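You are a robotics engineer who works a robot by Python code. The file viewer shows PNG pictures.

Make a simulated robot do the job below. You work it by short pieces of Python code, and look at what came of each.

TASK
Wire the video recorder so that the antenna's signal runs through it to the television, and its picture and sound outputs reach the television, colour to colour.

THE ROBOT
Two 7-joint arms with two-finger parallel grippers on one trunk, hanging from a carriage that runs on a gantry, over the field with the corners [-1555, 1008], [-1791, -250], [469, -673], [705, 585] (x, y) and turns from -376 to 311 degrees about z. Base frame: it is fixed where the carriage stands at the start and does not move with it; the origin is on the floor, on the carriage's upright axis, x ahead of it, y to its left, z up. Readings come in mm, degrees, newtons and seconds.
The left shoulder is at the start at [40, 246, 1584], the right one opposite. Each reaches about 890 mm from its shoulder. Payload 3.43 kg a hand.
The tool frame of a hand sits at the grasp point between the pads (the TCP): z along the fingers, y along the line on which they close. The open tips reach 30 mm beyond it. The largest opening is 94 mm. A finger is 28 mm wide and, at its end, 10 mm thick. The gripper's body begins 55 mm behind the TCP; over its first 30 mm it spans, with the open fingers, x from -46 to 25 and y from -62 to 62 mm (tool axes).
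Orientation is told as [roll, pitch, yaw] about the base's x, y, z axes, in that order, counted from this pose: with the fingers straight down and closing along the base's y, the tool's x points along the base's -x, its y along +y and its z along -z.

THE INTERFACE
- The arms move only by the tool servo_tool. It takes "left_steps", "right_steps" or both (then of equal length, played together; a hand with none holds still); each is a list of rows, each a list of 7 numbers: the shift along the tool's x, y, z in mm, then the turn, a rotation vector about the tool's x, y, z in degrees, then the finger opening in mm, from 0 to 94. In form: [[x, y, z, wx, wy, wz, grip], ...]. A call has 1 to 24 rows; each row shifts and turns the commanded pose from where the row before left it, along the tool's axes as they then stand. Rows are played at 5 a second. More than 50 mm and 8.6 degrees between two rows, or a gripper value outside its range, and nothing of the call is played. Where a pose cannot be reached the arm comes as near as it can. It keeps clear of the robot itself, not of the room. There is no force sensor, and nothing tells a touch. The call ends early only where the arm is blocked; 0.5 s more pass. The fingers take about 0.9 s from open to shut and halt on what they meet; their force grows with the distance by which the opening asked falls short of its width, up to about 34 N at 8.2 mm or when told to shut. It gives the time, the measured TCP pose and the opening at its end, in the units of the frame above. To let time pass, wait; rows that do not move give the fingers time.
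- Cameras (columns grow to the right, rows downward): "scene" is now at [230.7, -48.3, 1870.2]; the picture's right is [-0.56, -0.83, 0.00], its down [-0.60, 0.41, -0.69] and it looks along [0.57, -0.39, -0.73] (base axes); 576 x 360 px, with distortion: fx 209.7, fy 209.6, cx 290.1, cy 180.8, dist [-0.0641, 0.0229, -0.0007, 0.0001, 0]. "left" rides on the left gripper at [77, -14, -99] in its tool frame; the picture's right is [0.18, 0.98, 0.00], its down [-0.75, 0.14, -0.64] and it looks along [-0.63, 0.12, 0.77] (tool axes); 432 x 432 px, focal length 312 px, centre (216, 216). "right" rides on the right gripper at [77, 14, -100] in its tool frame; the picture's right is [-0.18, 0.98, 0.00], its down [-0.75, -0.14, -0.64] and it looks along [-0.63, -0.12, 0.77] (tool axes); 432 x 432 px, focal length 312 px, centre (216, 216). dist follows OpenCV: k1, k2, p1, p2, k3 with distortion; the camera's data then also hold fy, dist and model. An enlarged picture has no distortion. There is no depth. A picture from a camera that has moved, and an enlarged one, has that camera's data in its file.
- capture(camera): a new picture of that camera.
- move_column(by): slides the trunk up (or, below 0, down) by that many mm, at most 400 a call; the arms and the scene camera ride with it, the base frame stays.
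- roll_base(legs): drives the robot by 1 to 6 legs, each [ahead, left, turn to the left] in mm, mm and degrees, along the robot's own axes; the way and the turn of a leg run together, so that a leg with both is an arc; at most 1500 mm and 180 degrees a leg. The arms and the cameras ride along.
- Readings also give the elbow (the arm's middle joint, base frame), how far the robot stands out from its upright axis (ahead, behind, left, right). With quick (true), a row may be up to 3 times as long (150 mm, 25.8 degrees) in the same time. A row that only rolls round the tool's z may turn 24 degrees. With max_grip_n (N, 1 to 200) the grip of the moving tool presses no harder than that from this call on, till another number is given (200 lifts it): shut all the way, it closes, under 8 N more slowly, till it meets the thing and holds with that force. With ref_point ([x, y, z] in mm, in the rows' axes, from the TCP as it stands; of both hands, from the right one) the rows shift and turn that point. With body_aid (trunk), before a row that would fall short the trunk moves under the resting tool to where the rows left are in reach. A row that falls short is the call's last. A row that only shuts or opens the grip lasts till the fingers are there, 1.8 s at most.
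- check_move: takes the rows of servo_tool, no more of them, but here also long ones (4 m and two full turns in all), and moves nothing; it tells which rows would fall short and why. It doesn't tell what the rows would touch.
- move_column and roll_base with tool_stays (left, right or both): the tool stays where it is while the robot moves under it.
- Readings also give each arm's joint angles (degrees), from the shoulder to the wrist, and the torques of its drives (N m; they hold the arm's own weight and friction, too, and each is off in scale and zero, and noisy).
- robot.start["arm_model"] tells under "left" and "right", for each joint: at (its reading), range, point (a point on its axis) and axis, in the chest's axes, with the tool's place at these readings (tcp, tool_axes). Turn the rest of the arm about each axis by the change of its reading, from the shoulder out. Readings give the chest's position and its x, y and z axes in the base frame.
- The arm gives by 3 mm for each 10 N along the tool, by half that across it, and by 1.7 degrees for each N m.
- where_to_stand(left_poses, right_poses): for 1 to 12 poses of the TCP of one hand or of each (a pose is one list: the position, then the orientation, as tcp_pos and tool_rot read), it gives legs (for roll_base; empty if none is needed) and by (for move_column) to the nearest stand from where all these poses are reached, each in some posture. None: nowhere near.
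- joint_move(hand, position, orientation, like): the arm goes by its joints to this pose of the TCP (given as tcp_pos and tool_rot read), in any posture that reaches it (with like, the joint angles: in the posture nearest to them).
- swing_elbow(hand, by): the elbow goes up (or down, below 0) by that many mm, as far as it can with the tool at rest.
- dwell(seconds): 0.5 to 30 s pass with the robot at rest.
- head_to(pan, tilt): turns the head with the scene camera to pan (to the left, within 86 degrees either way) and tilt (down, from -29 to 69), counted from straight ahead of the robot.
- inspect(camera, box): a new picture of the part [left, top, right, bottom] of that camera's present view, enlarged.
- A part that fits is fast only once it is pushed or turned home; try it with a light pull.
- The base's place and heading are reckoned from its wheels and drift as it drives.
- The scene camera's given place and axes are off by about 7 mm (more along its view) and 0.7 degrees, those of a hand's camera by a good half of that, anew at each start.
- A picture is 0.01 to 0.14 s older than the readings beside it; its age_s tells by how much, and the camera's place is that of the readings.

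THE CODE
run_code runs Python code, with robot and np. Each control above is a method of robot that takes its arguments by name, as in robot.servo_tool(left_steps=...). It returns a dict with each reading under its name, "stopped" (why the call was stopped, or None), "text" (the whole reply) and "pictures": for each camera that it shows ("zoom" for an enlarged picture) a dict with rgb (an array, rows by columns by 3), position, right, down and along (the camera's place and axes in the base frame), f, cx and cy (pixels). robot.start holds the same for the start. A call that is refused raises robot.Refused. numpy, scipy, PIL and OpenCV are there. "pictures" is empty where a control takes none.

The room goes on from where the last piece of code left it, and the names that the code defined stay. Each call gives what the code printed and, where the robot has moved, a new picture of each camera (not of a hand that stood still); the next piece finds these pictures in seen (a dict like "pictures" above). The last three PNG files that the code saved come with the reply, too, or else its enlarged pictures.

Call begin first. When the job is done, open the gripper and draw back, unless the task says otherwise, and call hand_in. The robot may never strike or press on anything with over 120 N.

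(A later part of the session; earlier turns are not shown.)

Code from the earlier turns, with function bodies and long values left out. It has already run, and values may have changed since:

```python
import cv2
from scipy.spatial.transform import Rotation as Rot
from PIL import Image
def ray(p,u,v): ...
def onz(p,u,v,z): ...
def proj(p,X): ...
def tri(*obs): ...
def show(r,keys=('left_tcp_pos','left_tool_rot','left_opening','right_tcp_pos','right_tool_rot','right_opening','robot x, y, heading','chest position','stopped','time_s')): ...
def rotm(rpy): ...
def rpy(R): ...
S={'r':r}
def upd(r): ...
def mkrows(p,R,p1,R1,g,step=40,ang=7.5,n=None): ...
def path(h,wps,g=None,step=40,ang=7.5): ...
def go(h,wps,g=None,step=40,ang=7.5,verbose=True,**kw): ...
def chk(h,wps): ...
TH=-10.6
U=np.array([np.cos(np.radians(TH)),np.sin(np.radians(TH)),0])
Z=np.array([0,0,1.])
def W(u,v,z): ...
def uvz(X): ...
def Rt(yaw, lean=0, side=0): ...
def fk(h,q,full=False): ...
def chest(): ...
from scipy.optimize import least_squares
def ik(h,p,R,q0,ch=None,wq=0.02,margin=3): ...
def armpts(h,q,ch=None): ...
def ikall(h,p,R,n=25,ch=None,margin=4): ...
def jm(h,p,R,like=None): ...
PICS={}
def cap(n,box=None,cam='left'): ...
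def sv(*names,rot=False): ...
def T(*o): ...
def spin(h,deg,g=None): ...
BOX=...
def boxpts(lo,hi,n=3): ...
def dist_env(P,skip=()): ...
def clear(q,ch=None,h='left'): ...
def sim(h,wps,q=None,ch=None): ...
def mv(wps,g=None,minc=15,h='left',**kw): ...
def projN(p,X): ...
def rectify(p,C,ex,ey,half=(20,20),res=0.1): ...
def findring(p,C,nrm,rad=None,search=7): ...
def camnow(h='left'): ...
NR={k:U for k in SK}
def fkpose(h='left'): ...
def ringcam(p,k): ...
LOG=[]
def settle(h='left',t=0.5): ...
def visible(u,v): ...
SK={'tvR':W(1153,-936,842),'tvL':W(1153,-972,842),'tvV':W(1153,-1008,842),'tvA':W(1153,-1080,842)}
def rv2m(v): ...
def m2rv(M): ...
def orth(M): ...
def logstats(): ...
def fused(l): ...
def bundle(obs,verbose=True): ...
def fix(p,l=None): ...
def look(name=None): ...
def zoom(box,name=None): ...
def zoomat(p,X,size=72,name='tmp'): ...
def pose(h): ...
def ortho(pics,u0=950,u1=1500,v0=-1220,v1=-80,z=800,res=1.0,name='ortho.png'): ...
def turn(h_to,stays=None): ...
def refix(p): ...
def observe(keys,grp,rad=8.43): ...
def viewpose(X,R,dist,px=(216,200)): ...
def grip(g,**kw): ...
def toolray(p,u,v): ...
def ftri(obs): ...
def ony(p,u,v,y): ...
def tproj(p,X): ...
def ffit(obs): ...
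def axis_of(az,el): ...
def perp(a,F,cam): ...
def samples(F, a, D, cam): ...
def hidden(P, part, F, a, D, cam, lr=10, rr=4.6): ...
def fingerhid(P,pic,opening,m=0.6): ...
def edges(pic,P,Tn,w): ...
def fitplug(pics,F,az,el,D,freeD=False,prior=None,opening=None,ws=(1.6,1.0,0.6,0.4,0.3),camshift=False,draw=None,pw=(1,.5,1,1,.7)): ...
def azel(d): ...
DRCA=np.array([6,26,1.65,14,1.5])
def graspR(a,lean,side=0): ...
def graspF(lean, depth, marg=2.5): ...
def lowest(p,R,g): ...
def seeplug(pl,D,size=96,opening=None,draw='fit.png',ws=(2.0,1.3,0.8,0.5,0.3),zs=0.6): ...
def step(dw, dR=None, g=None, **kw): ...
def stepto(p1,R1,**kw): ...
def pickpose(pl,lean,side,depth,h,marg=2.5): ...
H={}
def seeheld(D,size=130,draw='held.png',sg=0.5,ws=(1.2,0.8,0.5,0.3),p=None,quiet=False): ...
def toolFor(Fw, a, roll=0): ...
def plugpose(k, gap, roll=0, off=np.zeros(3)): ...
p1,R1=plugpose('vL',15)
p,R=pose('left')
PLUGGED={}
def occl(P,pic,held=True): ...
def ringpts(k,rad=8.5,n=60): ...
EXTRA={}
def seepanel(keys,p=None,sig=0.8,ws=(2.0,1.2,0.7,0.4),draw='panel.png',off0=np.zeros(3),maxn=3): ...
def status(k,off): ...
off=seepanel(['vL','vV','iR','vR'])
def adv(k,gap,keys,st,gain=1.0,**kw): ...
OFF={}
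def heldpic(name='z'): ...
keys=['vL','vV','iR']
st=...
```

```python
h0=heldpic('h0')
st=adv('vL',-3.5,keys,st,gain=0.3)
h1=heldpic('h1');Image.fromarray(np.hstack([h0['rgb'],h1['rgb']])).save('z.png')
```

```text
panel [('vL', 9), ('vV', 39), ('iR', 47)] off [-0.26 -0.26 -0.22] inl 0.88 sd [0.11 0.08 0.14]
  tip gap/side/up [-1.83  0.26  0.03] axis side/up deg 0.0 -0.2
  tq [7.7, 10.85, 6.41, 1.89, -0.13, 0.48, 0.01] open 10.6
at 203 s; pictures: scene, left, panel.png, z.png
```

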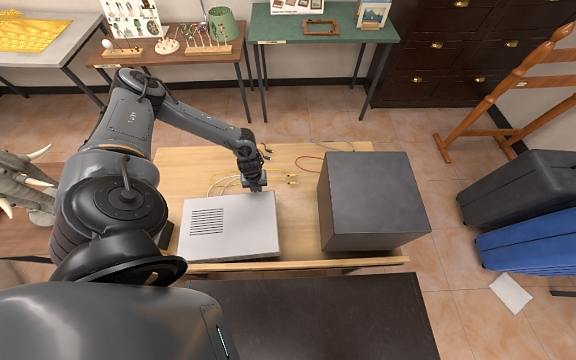

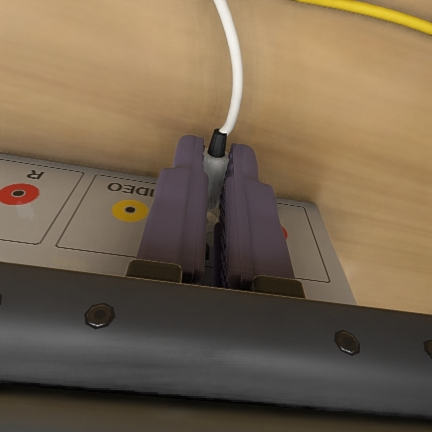

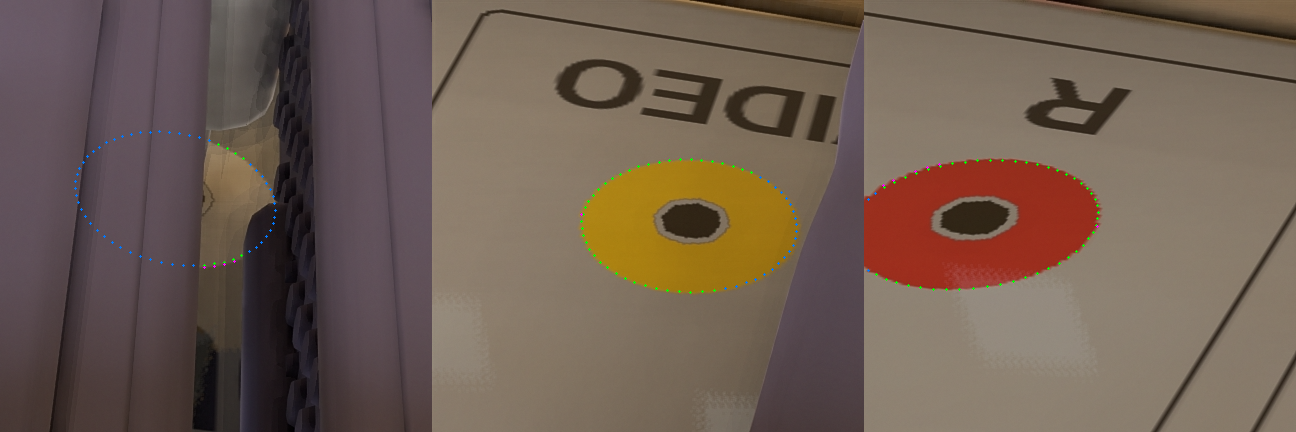

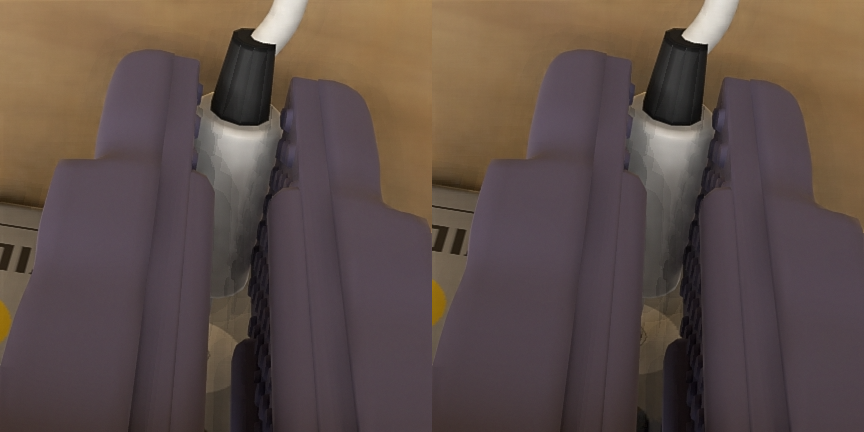

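```python
st=adv('vL',st[0]-4,keys,st,gain=0)
h1=heldpic('h1');Image.fromarray(np.hstack([h0['rgb'],h1['rgb']])).save('z.png')
```

```text
panel [('vL', 9), ('vV', 41), ('iR', 46)] off [-0.54 -0.19  0.3 ] inl 0.85 sd [0.12 0.09 0.16]
  tip gap/side/up [-2.23  0.15  0.05] axis side/up deg -0.1 -0.8
  tq [5.84, 8.9, 5.42, 5.08, -0.55, 1.87, -0.04] open 10.6
at 205 s; pictures: scene, panel.png, z.png
```

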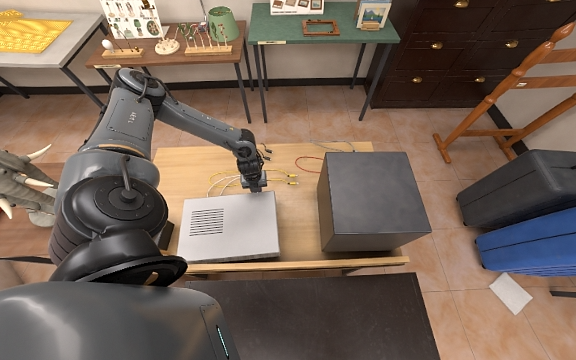

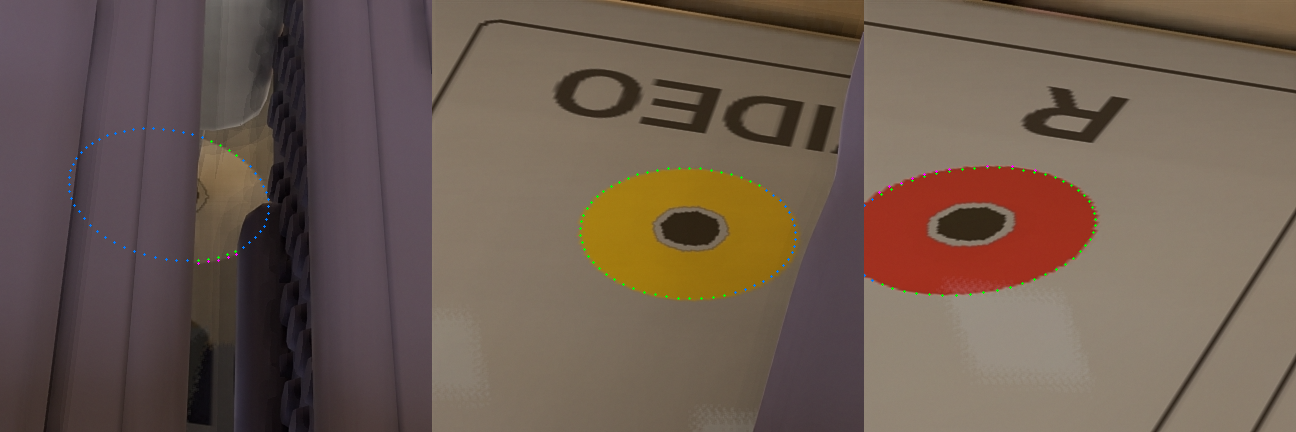

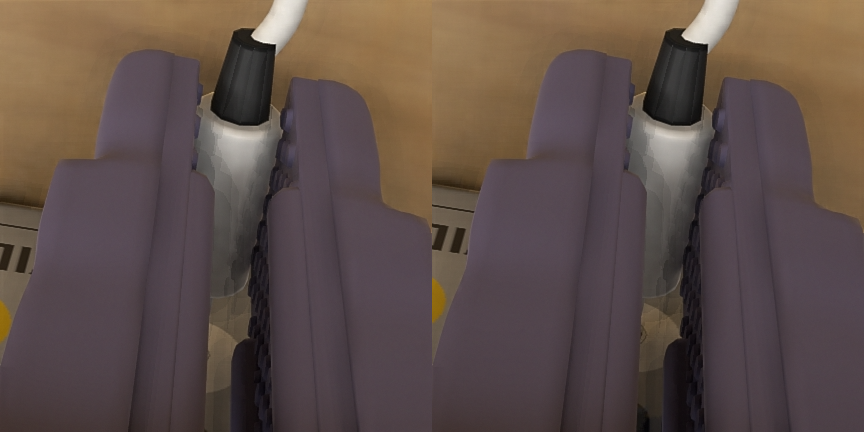

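```python
def jac(q,ptt):
    cp,cR=chest();J=[]
    p0_,R0_=fk('left',q);x0_=p0_+R0_@ptt
    for i in range(7):
        q2=np.array(q,float);q2[i]+=0.01;p,R=fk('left',q2)
        J.append(cR@(p+R@ptt-x0_)/np.radians(0.01)/1000)
    return np.array(J)
def force(tq0,k):
    J=jac(S['r']['left_joint angles'],H['Ft']+H['D'][3]*H['at']);d=np.array(S['r']['left_joint torques'])-tq0
    w=1/np.array([0.7,0.8,0.4,0.4,0.1,0.1,0.05]);F=np.linalg.lstsq(J*w[:,None],d*w,rcond=None)[0]
    out=np.array([-F@NR[k],F@np.cross(Z,NR[k]),F[2]]);print('  push in/side/up N',out);return out
tq0=np.array([8.02,12.2,7.3,1.47,0.01,0.05,-0.06]);force(tq0,'vL')
st=adv('vL',st[0]-4,keys,st,gain=0);force(tq0,'vL')
h1=heldpic('h1');Image.fromarray(np.hstack([h0['rgb'],h1['rgb']])).save('z.png')
```

```text
push in/side/up N [8.37 0.83 0.32]
panel [('vL', 4), ('vV', 45), ('iR', 40)] off [-0.27 -0.47  0.58] inl 0.84 sd [0.13 0.09 0.18]
  tip gap/side/up [-9.16  0.09 -0.76] axis side/up deg -0.1 -0.6
  tq [6.54, 10.89, 6.37, 3.62, -0.69, 1.05, -0.05] open 10.6
  push in/side/up N [4.48 1.73 2.85]
at 206 s; pictures: scene, left, panel.png, z.png
```

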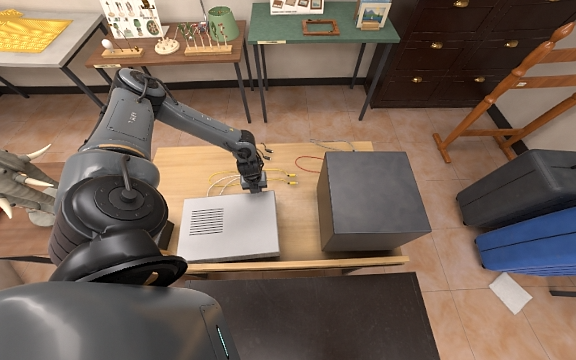

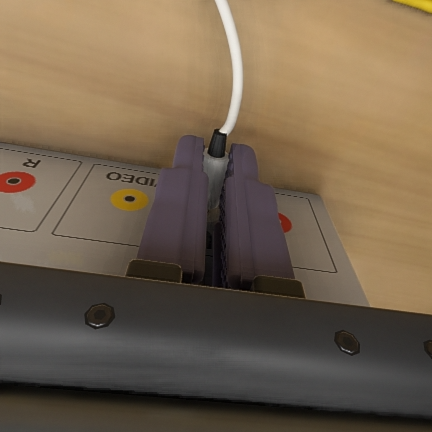

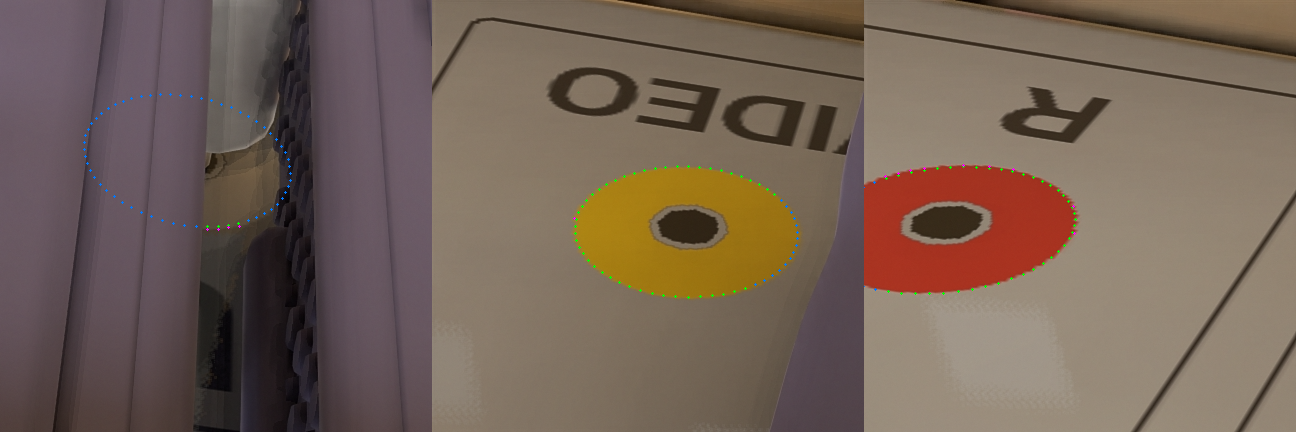

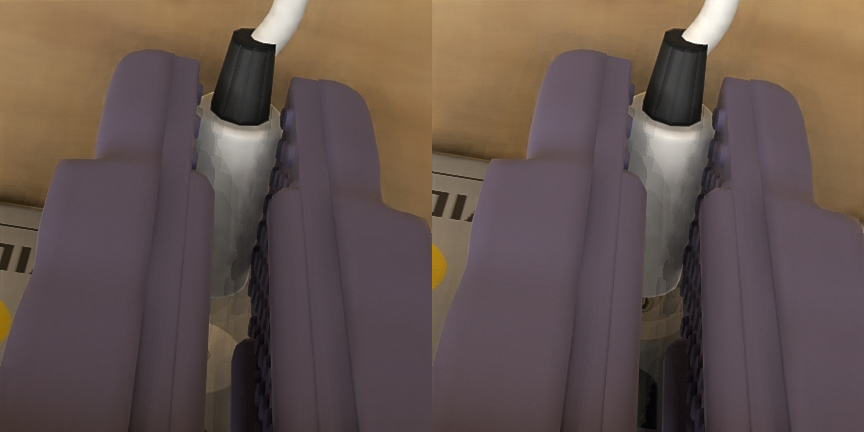

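```python
for d in (5,3,3):
    st=adv('vL',st[0]-d,keys,st,gain=0);F=force(tq0,'vL')
    if F[0]>13:break
h1=heldpic('h1');Image.fromarray(np.hstack([h0['rgb'],h1['rgb']])).save('z.png')
```

```text
panel [('vL', 4), ('vV', 45), ('iR', 40)] off [-0.54  0.26 -0.05] inl 0.85 sd [0.12 0.09 0.19]
  tip gap/side/up [-10.59   0.1   -0.77] axis side/up deg 0.0 -1.5
  tq [5.92, 8.56, 5.16, 7.08, -0.93, 2.28, -0.05] open 10.6
  push in/side/up N [10.41  2.    4.43]
panel [('vL', 4), ('vV', 47), ('iR', 38)] off [-0.12  0.37 -0.21] inl 0.89 sd [0.12 0.09 0.18]
  tip gap/side/up [-14.58   0.11  -0.92] axis side/up deg 0.1 -1.1
  tq [5.88, 9.04, 5.94, 5.96, -0.83, 1.76, -0.1] open 10.6
  push in/side/up N [8.01 1.94 4.32]
panel [('vL', 4), ('vV', 47), ('iR', 38)] off [-0.2   0.11  0.02] inl 0.96 sd [0.11 0.09 0.17]
  tip gap/side/up [-14.68   0.07  -0.87] axis side/up deg -0.0 -1.5
  tq [5.5, 7.34, 5.1, 7.25, -0.91, 2.63, 0.0] open 10.6
  push in/side/up N [11.81  1.76  3.77]
at 209 s; pictures: scene, left, panel.png, z.png
```

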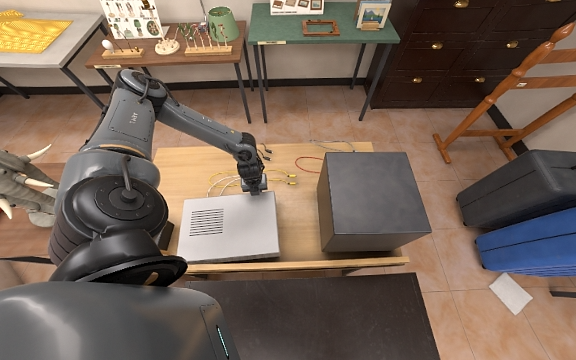

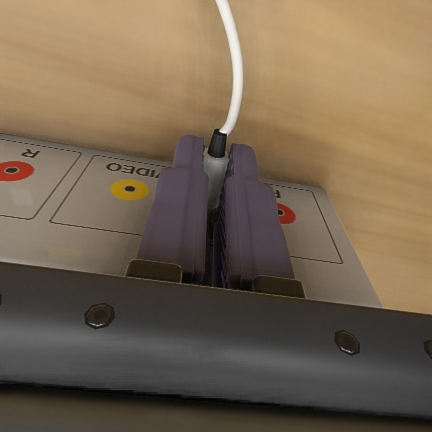

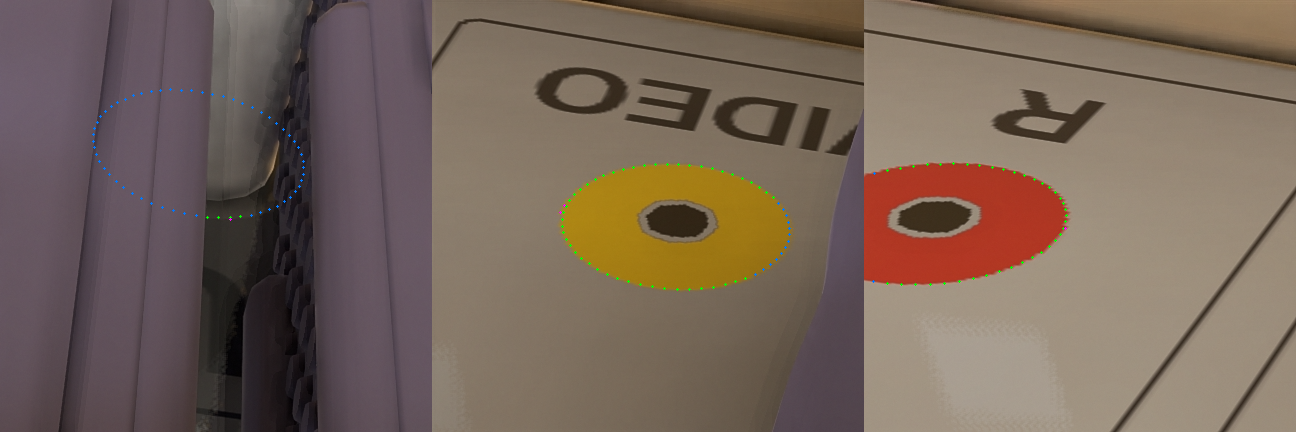

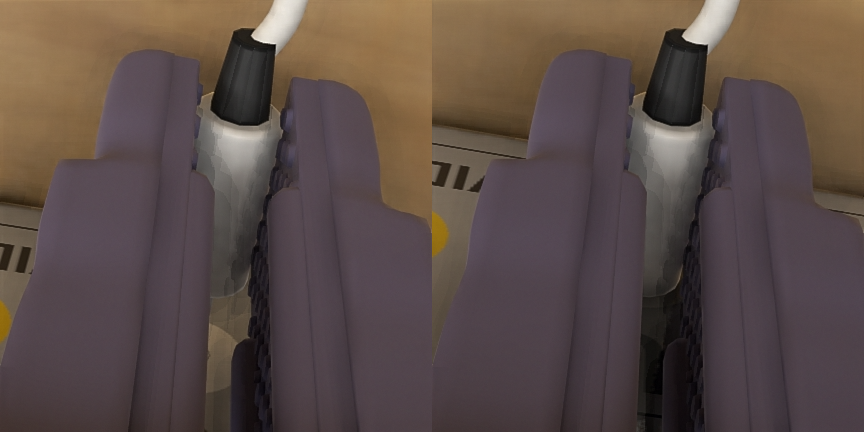

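```python
st=adv('vL',st[0]-2.5,keys,st,gain=0);F=force(tq0,'vL')
st=adv('vL',st[0]+10,keys,st,gain=0);F=force(tq0,'vL')
st=adv('vL',st[0]+2.5,keys,st,gain=0);F=force(tq0,'vL')
```

```text
panel [('vL', 4), ('vV', 48), ('iR', 38)] off [-1.01 -0.75  0.66] inl 0.78 sd [0.11 0.09 0.18]
  tip gap/side/up [-14.87   0.05  -1.01] axis side/up deg -0.1 -1.7
  tq [4.11, 6.77, 4.17, 9.01, -1.2, 3.31, -0.02] open 10.6
  push in/side/up N [15.06  2.6   4.37]
panel [('vV', 49), ('iR', 38)] off [-0.68 -0.35  0.43] inl 0.71 sd [0.12 0.09 0.19]
  tip gap/side/up [-15.08   0.11  -1.  ] axis side/up deg 0.1 -0.2
  tq [7.11, 13.88, 6.63, 0.78, -0.49, -0.21, -0.05] open 10.6
  push in/side/up N [-1.1   1.81  0.17]
panel [('vL', 4), ('vV', 49), ('iR', 38)] off [-0.6  -0.73  0.45] inl 0.66 sd [0.12 0.08 0.17]
  tip gap/side/up [-15.17   0.16  -1.09] axis side/up deg 0.2 0.2
  tq [8.29, 14.76, 7.78, -0.19, -0.3, -0.6, -0.04] open 10.6
  push in/side/up N [-3.36  1.34  2.24]
at 212 s; pictures: scene, panel.png
```

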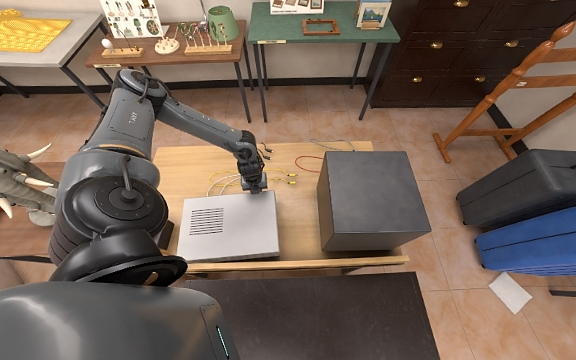

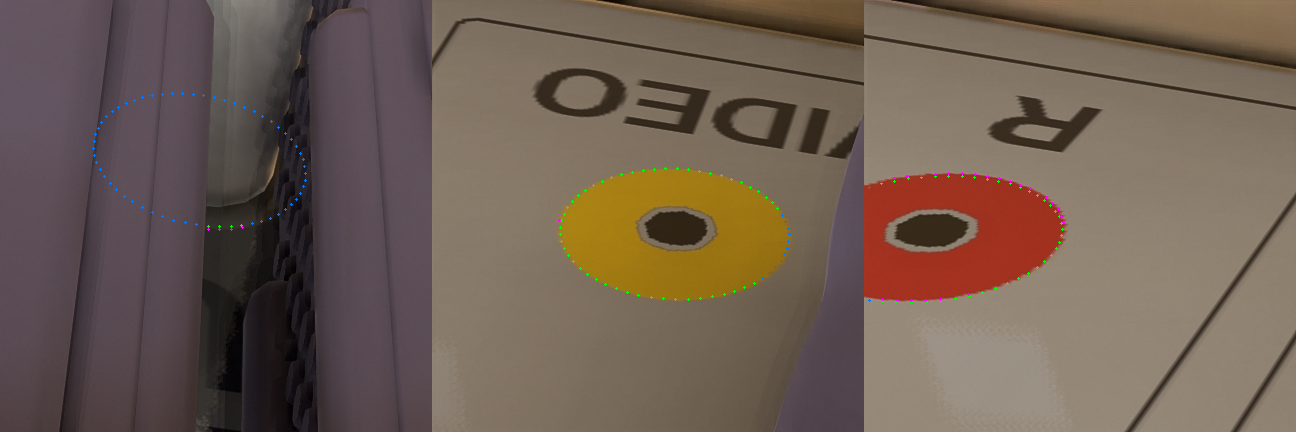

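```python
step(-3*NR['vL']);grip(20);step(40*Z);PLUGGED['vL']=DRCA;H['D']=None
mv([(W(1200,-580,930),Rt(-180,5))],g=94)
p=look();zp=zoomat(p,SK['vL']+15*NR['vL'],110,'z');sv('z')
def checkseat(k,D,p=None,draw='seat.png'):
    p=look() if p is None else p;zp=zoomat(p,SK[k]+13*NR[k],int(np.clip(60*312/np.linalg.norm(SK[k]-p['position']),72,200)),'seat')
    f=fitplug([zp],SK[k],*azel(-NR[k]),[D[0],D[1],D[2],0.01,0.005],pw=(1,0,1,1,0),draw=draw,ws=(2,1.3,.8,.5,.3),prior=lambda F,a:[(F[2]-SK[k][2])/0.5])
    d=f['F']-SK[k];print(k,'barrel gap/side/up',np.array([d@NR[k],d@np.cross(Z,NR[k]),d[2]]),'az err %.1f el %.1f'%((f['az']-azel(-NR[k])[0]+180)%360-180,f['el']),'inl %.2f'%f['inl']);return f
f=checkseat('vL',DRCA,p)
```

```text
at [1200.08 -580.38  932.24] err [ 0.08 -0.38  2.24] 0.5 clr (80.4, 'hand', 'vcr') (108.0, 'hand', 'vcr') J [ 46  89 -81 104 -54 -13 -17] open 94.1
vL barrel gap/side/up [-1.91 -0.71 -0.03] az err 0.2 el -1.5 inl 0.98
at 216 s; pictures: scene, left, z.png, seat.png
```

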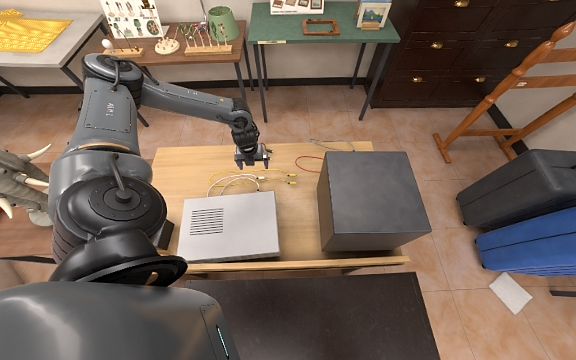

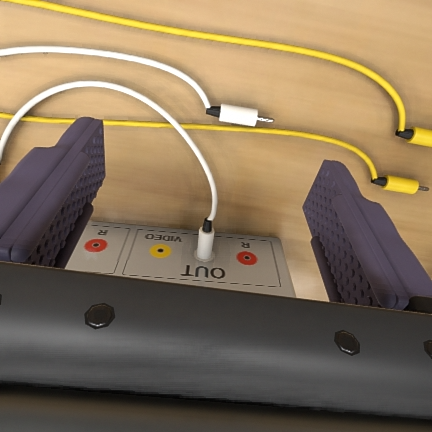

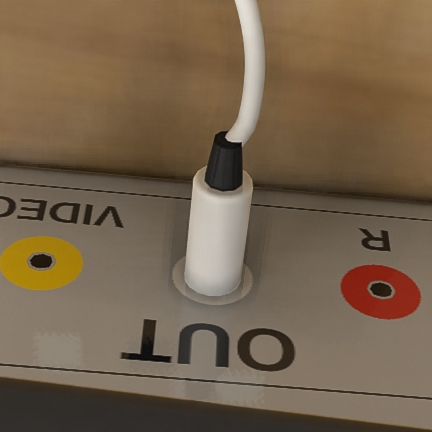

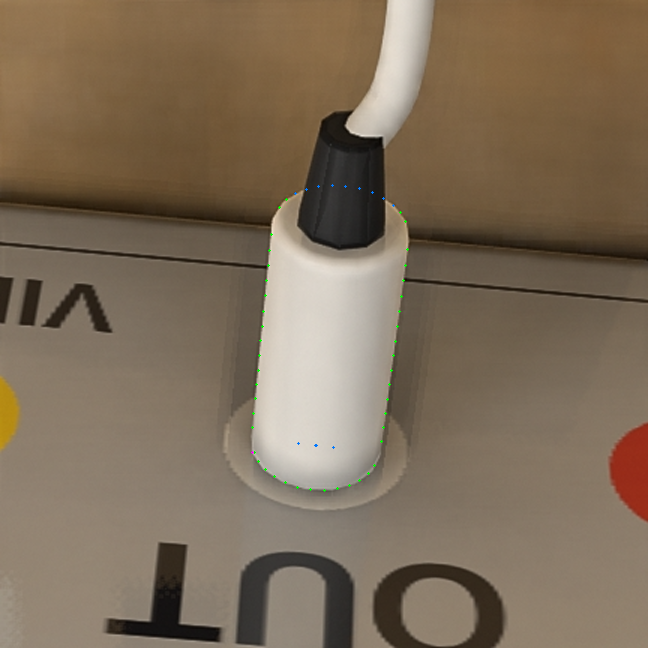

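```python
mv([(W(1300,-800,1080),Rt(-130,0))],g=40)
turn(-100,'left')
r=upd(robot.move_column(by=-60))
print(armpts('left',r['left_joint angles']))
DRF=np.array([7,26,2.6,8,2.0])
pl=dict(F=W(1284,-1060,807.7),a=axis_of(-122,0))
p1,R1=pickpose(pl,0,0,6,0)
print(sim('left',[(p1+100*Z,R1),(p1,R1)]));chk('left',[(p1+100*Z,R1),(p1,R1)])
```

```text
at [1299.89 -798.6  1079.53] err [-0.11  1.4  -0.47] 0.2 clr (120.0, 'hand', 'tv') (133.1, 'hand', 'tv') J [ 90  55 -98  57 -83   4  24] open 40.0
None [459.5, -664.7, -110.6] [1298.62 -798.78 1080.02] [87.9, 120.1, -97.0, 82.7, -81.0, 2.1, 22.5] []
[[ 809.33 -652.14 1329.8 ]
 [1138.44 -565.69 1330.85]
 [1295.64 -799.28 1288.63]
 [1298.59 -798.44 1210.47]
 [1299.48 -799.72 1020.48]]
((8.5, 'fore', 'tv'), np.float64(0.1), array([  55.8 ,   55.07, -135.02,   13.77,  -26.03,   53.9 ,   71.3 ]))
every row is in reach
at 226 s; pictures: scene, right, left
```

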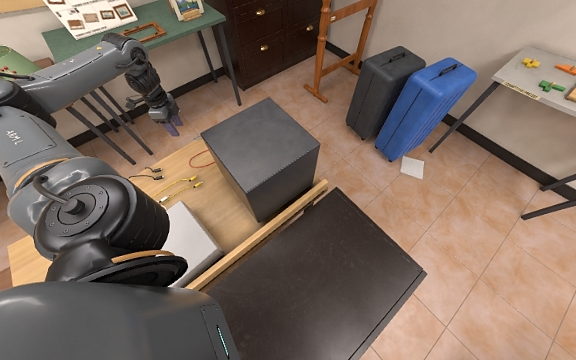

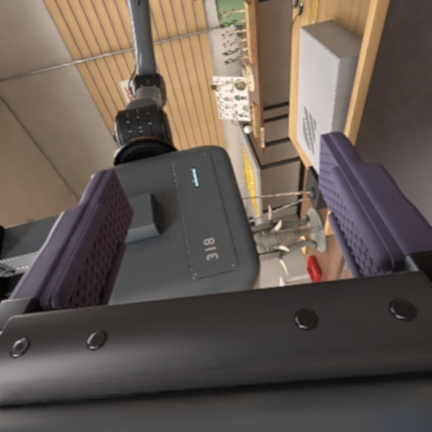

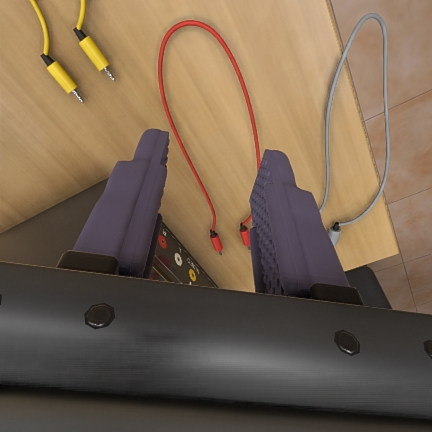

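```python
def chH(hd,z):
    cp=np.array([459.5,-665.5,z]);return cp,Rot.from_euler('z',hd+TH,degrees=True).as_matrix()
def best(p,R,ch,q0=None):
    out=[]
    for q_ in ([30,80,-90,50,-20,45,0],[0,85,-60,45,-10,50,20],[60,70,-100,45,-60,35,-30]):
        q,e=ik('left',p,R,q_,ch,wq=0.01)
        if e<1: out.append((clear(q,ch),np.round(q).astype(int).tolist()))
    return out
Hs=dict(H);H.update(D=DRF,Ft=graspF(22,6)[0],at=graspF(22,6)[1])
tg={'grey0':pickpose(pl,0,0,6,0),'grey22':pickpose(pl,22,0,6,0),'tvA':plugpose('tvA',0),'tvA roll-15':plugpose('tvA',0,-15),'tvA roll15':plugpose('tvA',0,15)}
H.update(Hs)
for n,(p_,R_) in tg.items():
    print(n,uvz(p_-190*R_[:,2]))
    for hd,zc in [(-100,1330),(-100,1280),(-120,1330),(-120,1280),(-120,1230)]:
        b=best(p_,R_,chH(hd,zc));print('  ',hd,zc,max(b) if b else None,min(b)[0] if b else '')
```

```text
grey0 [ 1292.74 -1046.01  1021.7 ]
   -100 1330 ((7.2, 'fore', 'tv'), [55, 55, -135, 13, -26, 54, 71]) (3.7, 'fore', 'tv')
   -100 1280 ((16.5, 'fore', 'tv'), [65, 59, -123, 18, -51, 44, 47]) (13.8, 'fore', 'tv')
   -120 1330 ((22.2, 'fore', 'tv'), [-1, 76, -67, 24, -31, 46, 58]) (6.2, 'fore', 'tv')
   -120 1280 ((33.7, 'fore', 'tv'), [-8, 91, -78, 47, -5, 44, 85]) (32.5, 'fore', 'tv')
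   -120 1230 ((36.0, 'fore', 'tv'), [78, 99, -130, 44, -50, 36, 46]) (32.7, 'fore', 'tv')
grey22 [1335.88 -976.98 1010.92]
   -100 1330 ((33.5, 'fore', 'tv'), [42, 64, -99, 17, -23, 54, 56]) (29.2, 'fore', 'tv')
   -100 1280 ((49.9, 'fore', 'tv'), [48, 73, -87, 29, -44, 44, 40]) (38.5, 'fore', 'tv')
   -120 1330 ((22.3, 'fore', 'tv'), [-22, 68, -34, 14, -21, 60, 52]) (14.1, 'fore', 'tv')
   -120 1280 ((34.7, 'fore', 'tv'), [-47, 77, -47, 28, 42, 49, 112]) (14.0, 'fore', 'tv')
   -120 1230 ((48.9, 'fore', 'tv'), [87, 110, -137, 47, -29, 48, 51]) (12.1, 'fore', 'tv')
tvA [ 1247.19 -1087.45  1038.94]
   -100 1330 ((2.0, 'hand', 'tv'), [68, 56, -133, 26, -37, 65, 7]) (-0.7, 'wrist', 'tv')
   -100 1280 ((2.0, 'hand', 'tv'), [79, 60, -132, 32, -53, 60, -6]) (2.0, 'hand', 'tv')
   -120 1330 ((2.0, 'hand', 'tv'), [21, 87, -95, 47, -9, 60, 24]) (2.0, 'hand', 'tv')
   -120 1280 ((2.0, 'hand', 'tv'), [60, 93, -118, 50, -40, 57, 1]) (2.0, 'hand', 'tv')
   -120 1230 ((2.0, 'hand', 'tv'), [63, 96, -107, 48, -64, 51, -16]) (2.0, 'hand', 'tv')
tvA roll-15 [ 1245.73 -1140.03  1032.02]
   -100 1330 None 
   -100 1280 None 
   -120 1330 ((-17.6, 'wrist', 'tv'), [36, 70, -122, 18, -16, 82, 27]) (-20.6, 'wrist', 'tv')
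   -120 1280 ((-26.1, 'wrist', 'tv'), [55, 74, -136, 24, -44, 81, 3]) (-27.4, 'wrist', 'tv')
   -120 1230 ((-4.2, 'wrist', 'tv'), [-49, 102, -35, 49, -8, 75, 36]) (-51.7, 'fore', 'tv')
tvA roll15 [ 1248.64 -1034.87  1032.02]
   -100 1330 ((2.8, 'hand', 'tv'), [57, 72, -97, 45, -41, 43, -8]) (2.8, 'hand', 'tv')
   -100 1280 ((2.8, 'hand', 'tv'), [60, 78, -90, 52, -52, 38, -13]) (2.8, 'hand', 'tv')
   -120 1330 ((2.8, 'hand', 'tv'), [13, 88, -110, 50, 43, 43, 54]) (2.8, 'hand', 'tv')
   -120 1280 ((2.8, 'hand', 'tv'), [76, 106, -129, 64, -24, 47, 3]) (2.8, 'hand', 'tv')
   -120 1230 ((2.8, 'hand', 'tv'), [83, 112, -116, 64, -51, 41, -14]) (2.8, 'hand', 'tv')
at 226 s; pictures: none, as the robot has not moved
```

```python
BOX['tv']=([853,-1140,790],[1147,-846,1050])
r=upd(robot.move_column(by=-45))
Xg=W(1300,-1058,808)
views=[(Xg,Rt(-125,-10,-15),250,(216,190)),(Xg,Rt(-175,22,-8),230,(216,120))]
ims=[]
for i,(X,R,d,px) in enumerate(views):
    if mv([viewpose(X,R,d,px)],g=94,minc=25):
        p=look(f'g{i}');ims.append(zoomat(p,X,130,f'g{i}z')['rgb'])
Image.fromarray(np.hstack(ims)).save('w.png');sv('g0')
```

```text
at [1343.86 -967.86  892.45] err [ 1.49 -0.07 -0.49] 0.4 clr (105.4, 'hand', 'tv') (120.0, 'fore', 'tv') J [  72   86 -118   40  -43   47   40] open 93.9
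NOT MOVED (8.4, 'wrist', 'tv') 0.0 [  84.51   90.65 -106.67   76.87  -58.94  -16.41   -0.3 ] every row is in reach
at 229 s; pictures: scene, right, left, w.png, g0.png
```

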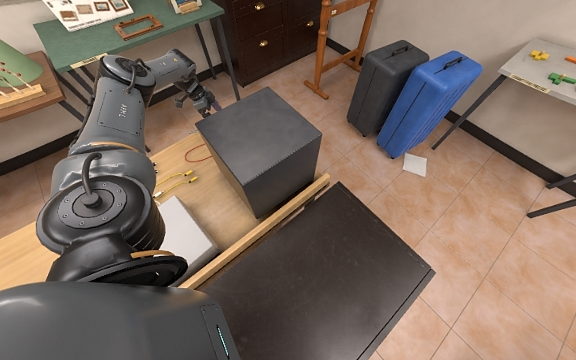

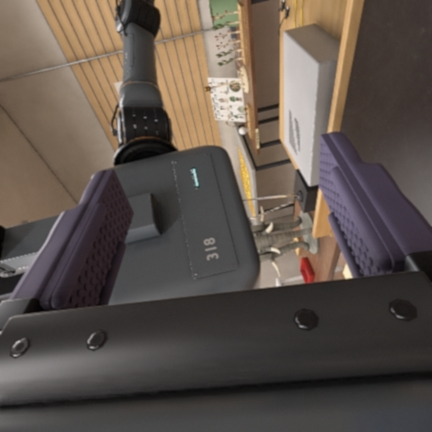

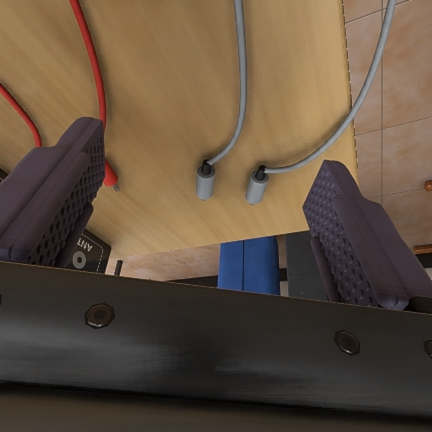

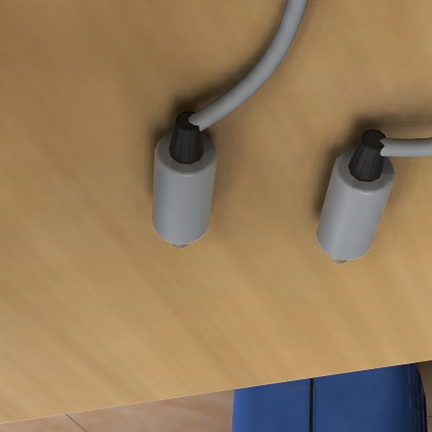

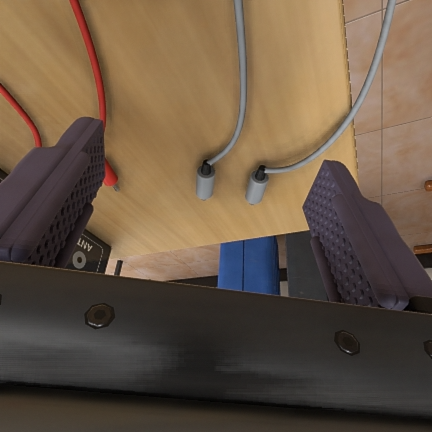

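```python
views=[(Xg,Rt(-180,8,-5),250,(216,90))]
for i,(X,R,d,px) in enumerate(views):
    if mv([viewpose(X,R,d,px)],g=94,minc=25):
        p=look(f'g{i+1}');ims.append(zoomat(p,X,130,f'g{i+1}z')['rgb'])
Image.fromarray(np.hstack(ims)).save('w.png')
```

```text
at [ 1280.16 -1044.32   950.22] err [-1.31 -0.54  0.09] 0.4 clr (74.7, 'hand', 'tv') (72.5, 'hand', 'tv') J [  94   86 -110   60  -69    2  -14] open 93.9
at 232 s; pictures: scene, left, w.png
```

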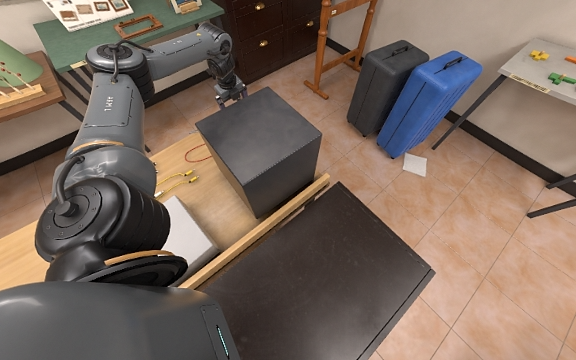

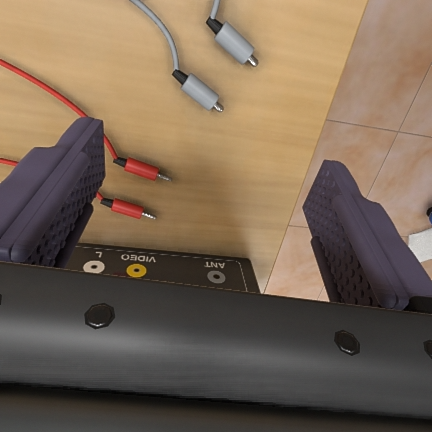

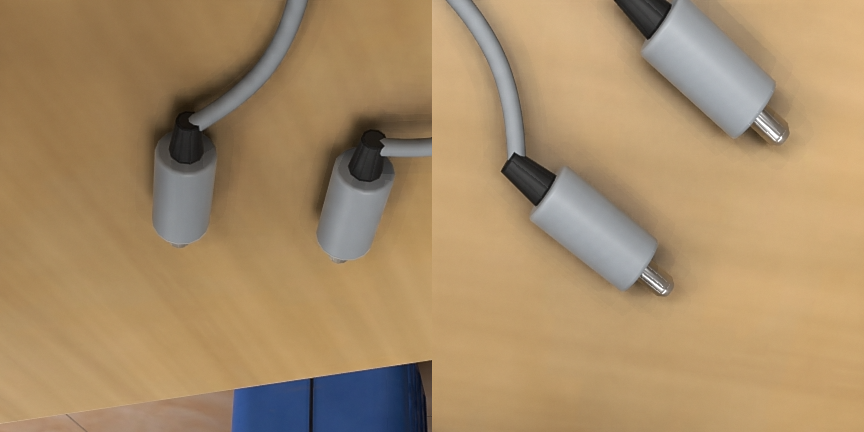

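```python
gp=[PICS['g0z'],PICS['g1z']]
b_,e=tri((gp[0],188,122),(gp[1],509-432,162));print(uvz(b_),e)
t_=onz(gp[1],672-432,292,b_[2]);print(uvz(t_),np.linalg.norm(t_-b_))
a=(t_-b_)/np.linalg.norm(t_-b_)
f=fitplug(gp,t_-9*a,*azel(a),[7,26,2.5,9,2.2],freeD=True,camshift=True,draw='fit.png',ws=(2,1.5,1,.6,.4,.3));print(uvz(f['F']),f)
```

```text
[ 1306.61 -1026.84   807.09] [0.55 0.55]
[ 1284.74 -1066.78   807.09] 45.53886900362677
[ 1290.03 -1057.6    807.  ] {'F': array([ 1073.47, -1276.85,   807.  ]), 'az': np.float64(-118.06421015059999), 'el': np.float64(0.45656821095765926), 'a': array([-0.62, -0.78,  0.01]), 'D': array([ 6.85, 25.68,  2.7 ,  8.61,  2.32]), 'sd': array([0.51, 0.51, 0.86, 0.07, 0.31, 0.03, 0.11, 0.04, 0.08, 0.27]), 'n': 106, 'inl': np.float64(0.9056603773584906), 'shift': array([ 1.25,  0.49,  1.64, -1.25, -0.48, -1.65])}
at 232 s; pictures: fit.png
```

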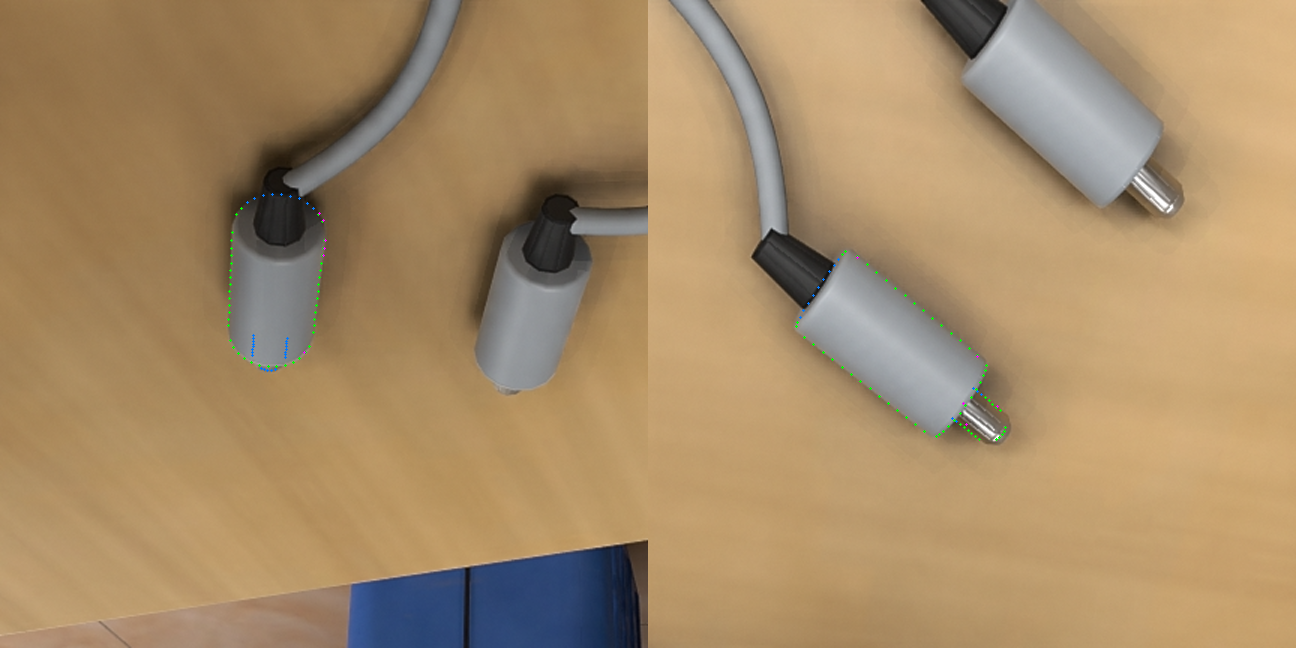

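```python
DRF=np.array([7,26,2.6,9.8,2.0])
pl=dict(F=W(1290,-1057.6,807.7),a=axis_of(-118,0))
def hover(pl,D,lean,side=0,via=(),h=16,g=40,minc=10,marg=2.5):
    depth=D[0]-0.6-np.sin(np.radians(abs(side)))*(D[0]+12)
    p1,R1=pickpose(pl,lean,side,depth,0,marg)
    w=sim('left',list(via)+[(p1+60*Z,R1),(p1,R1)]);print('clearance at grasp',w)
    if not mv(list(via)+[(p1+60*Z,R1),(p1+h*Z,R1)],g=g,minc=minc): return None
    f=seeplug(pl,D,size=110,opening=g,ws=(3,2,1.3,.8,.5,.3));f.update(lean=lean,side=side,depth=depth,Dn=D,marg=marg);return f
def descend(pl,g=None):
    meta={k:pl[k] for k in ('lean','side','depth','Dn','marg')};D=pl['Dn'];g=2*D[0]+8 if g is None else g
    pp=lambda pl,h:pickpose(pl,meta['lean'],meta['side'],meta['depth'],h,meta['marg'])
    grip(g);look();stepto(*pp(pl,4))
    for i in range(3):
        pl=seeplug(pl,D,size=120,opening=g);p1,R1=pp(pl,0);p,R=fused(LOG[-1])
        if i>0 and abs((p1-p)[2])<0.5 and np.linalg.norm(p1-p)<1.2: break
        if i<2: stepto(p1,R1)
    print('want',graspF(meta['lean'],meta['depth'],meta['marg']));pl.update(meta);return pl
pl=hover(pl,DRF,15)
```

```text
clearance at grasp ((53.9, 'fore', 'tv'), np.float64(0.0), array([  56.54,   72.7 , -101.55,   31.3 ,  -42.21,   40.55,   48.82]))
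at [ 1301.88 -1035.99   849.8 ] err [ 0.72  0.61 -0.1 ] 0.1 clr (69.6, 'fore', 'tv') (71.4, 'fore', 'tv') J [  65   76 -110   38  -42   39   51] open 40.5
plug [ 1290.07 -1057.98   806.85] az -118.0 el -0.5 n 50 inl 0.96 sd [0.08 0.12 0.13 0.08 0.2 ] tool [-12.09   0.84  48.  ] [-0.96  0.    0.27]
at 235 s; pictures: scene, left, fit.png
```

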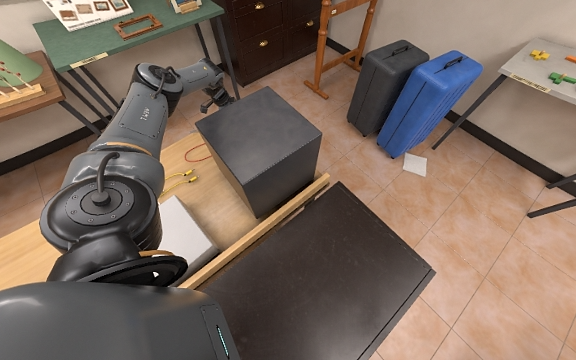

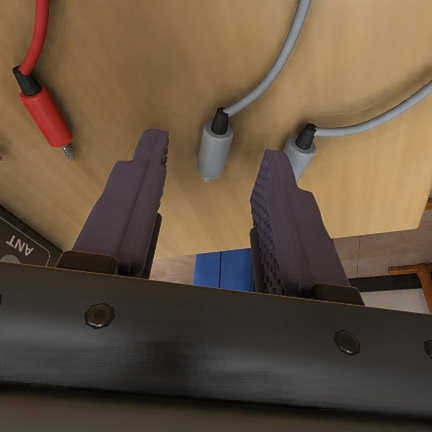

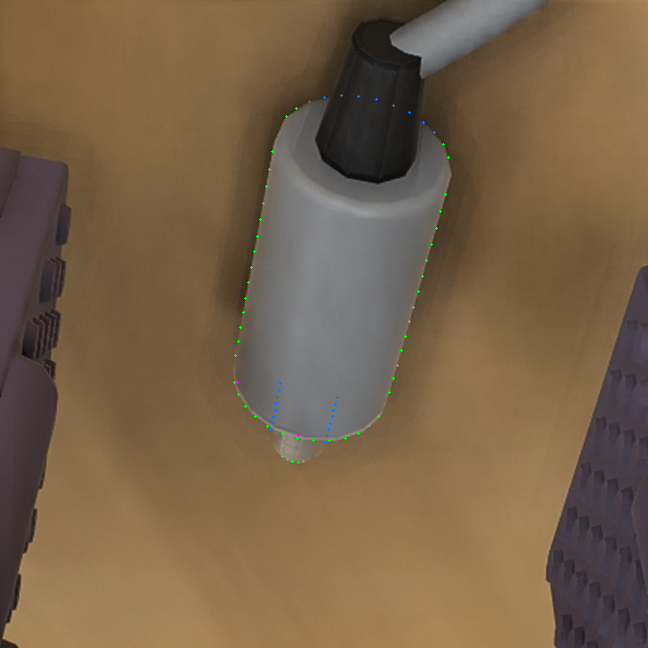

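```python
ZT=800.4
def seeheld(size=130,draw='held.png',sg=0.3,ws=(1.2,0.8,0.5,0.3),p=None,apply=True):
    D=H['D'];p=look() if p is None else p
    tp,R=p['tcp'];F=tp+R@H['Ft'];a=R@H['at'];zp=zoomat(p,F-12*a,size,'held')
    ct=H['Ft']-H['s']*H['at'];o=S['r']['left_opening'];at0=H['at'].copy()
    def pr(F,a):
        Ft=R.T@(F-tp);at=R.T@a;c=Ft-H['s']*at
        return [(c[0]-ct[0])/sg,(c[2]-ct[2])/sg,(c[1]-0.35)/0.25,at[1]/0.007,(at[2]-at0[2])/0.03]
    f=fitplug([zp],F,*azel(a),D,prior=pr,opening=2*D[0]+0.6,draw=draw,ws=ws,pw=(1,0,1,1,0))
    Ft=R.T@(f['F']-tp);at=R.T@f['a']
    print('held',Ft,'pitch %.1f yaw %.1f'%(np.degrees(np.arctan2(at[2],-at[0])),np.degrees(np.arcsin(at[1]))),'dtip',Ft+D[3]*at-H['Ft']-D[3]*H['at'],'n',f['n'],'inl %.2f'%f['inl'],'open',o)
    if apply:H['Ft'],H['at']=Ft,at
    return f
def close(pl,lift=25):
    t=np.radians(pl['lean']);at=np.array([-np.cos(t),0,np.sin(t)])
    H.update(D=pl['Dn'],Ft=pl['Ft']*[1,0,1]+[0,0.35,0],at=at,s=18 if pl['lean']>5 else 14)
    print('opening',grip(0));look();h0=heldpic('href')
    step(lift*Z);seeheld(apply=False);h1=heldpic('h1');Image.fromarray(np.hstack([h0['rgb'],h1['rgb']])).save('z.png')
pl=descend(pl)
close(pl)
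```

```text
step [  0.35  -0.7  -13.1 ] [0.06 0.06 0.11]
plug [ 1290.43 -1058.28   807.29] az -118.1 el -0.4 n 50 inl 0.96 sd [0.08 0.12 0.11 0.07 0.19] tool [-15.14   0.46  34.67] [-0.96  0.    0.27]
step [ 0.49 -0.06 -3.36] [0.07 0.05 0.1 ]
plug [ 1290.49 -1058.     806.44] az -117.9 el -0.3 n 50 inl 0.90 sd [0.08 0.13 0.12 0.08 0.19] tool [-16.03  -0.5   31.94] [-0.96  0.    0.26]
want (array([-16.2 ,   0.  ,  31.47]), array([-0.97,  0.  ,  0.26]))
opening 12.2
held [-15.93   0.5   32.55] pitch 16.9 yaw 0.1 dtip [0.19 0.16 0.93] n 10 inl 0.80 open 12.2
at 242 s; pictures: scene, left, fit.png, held.png, z.png
```

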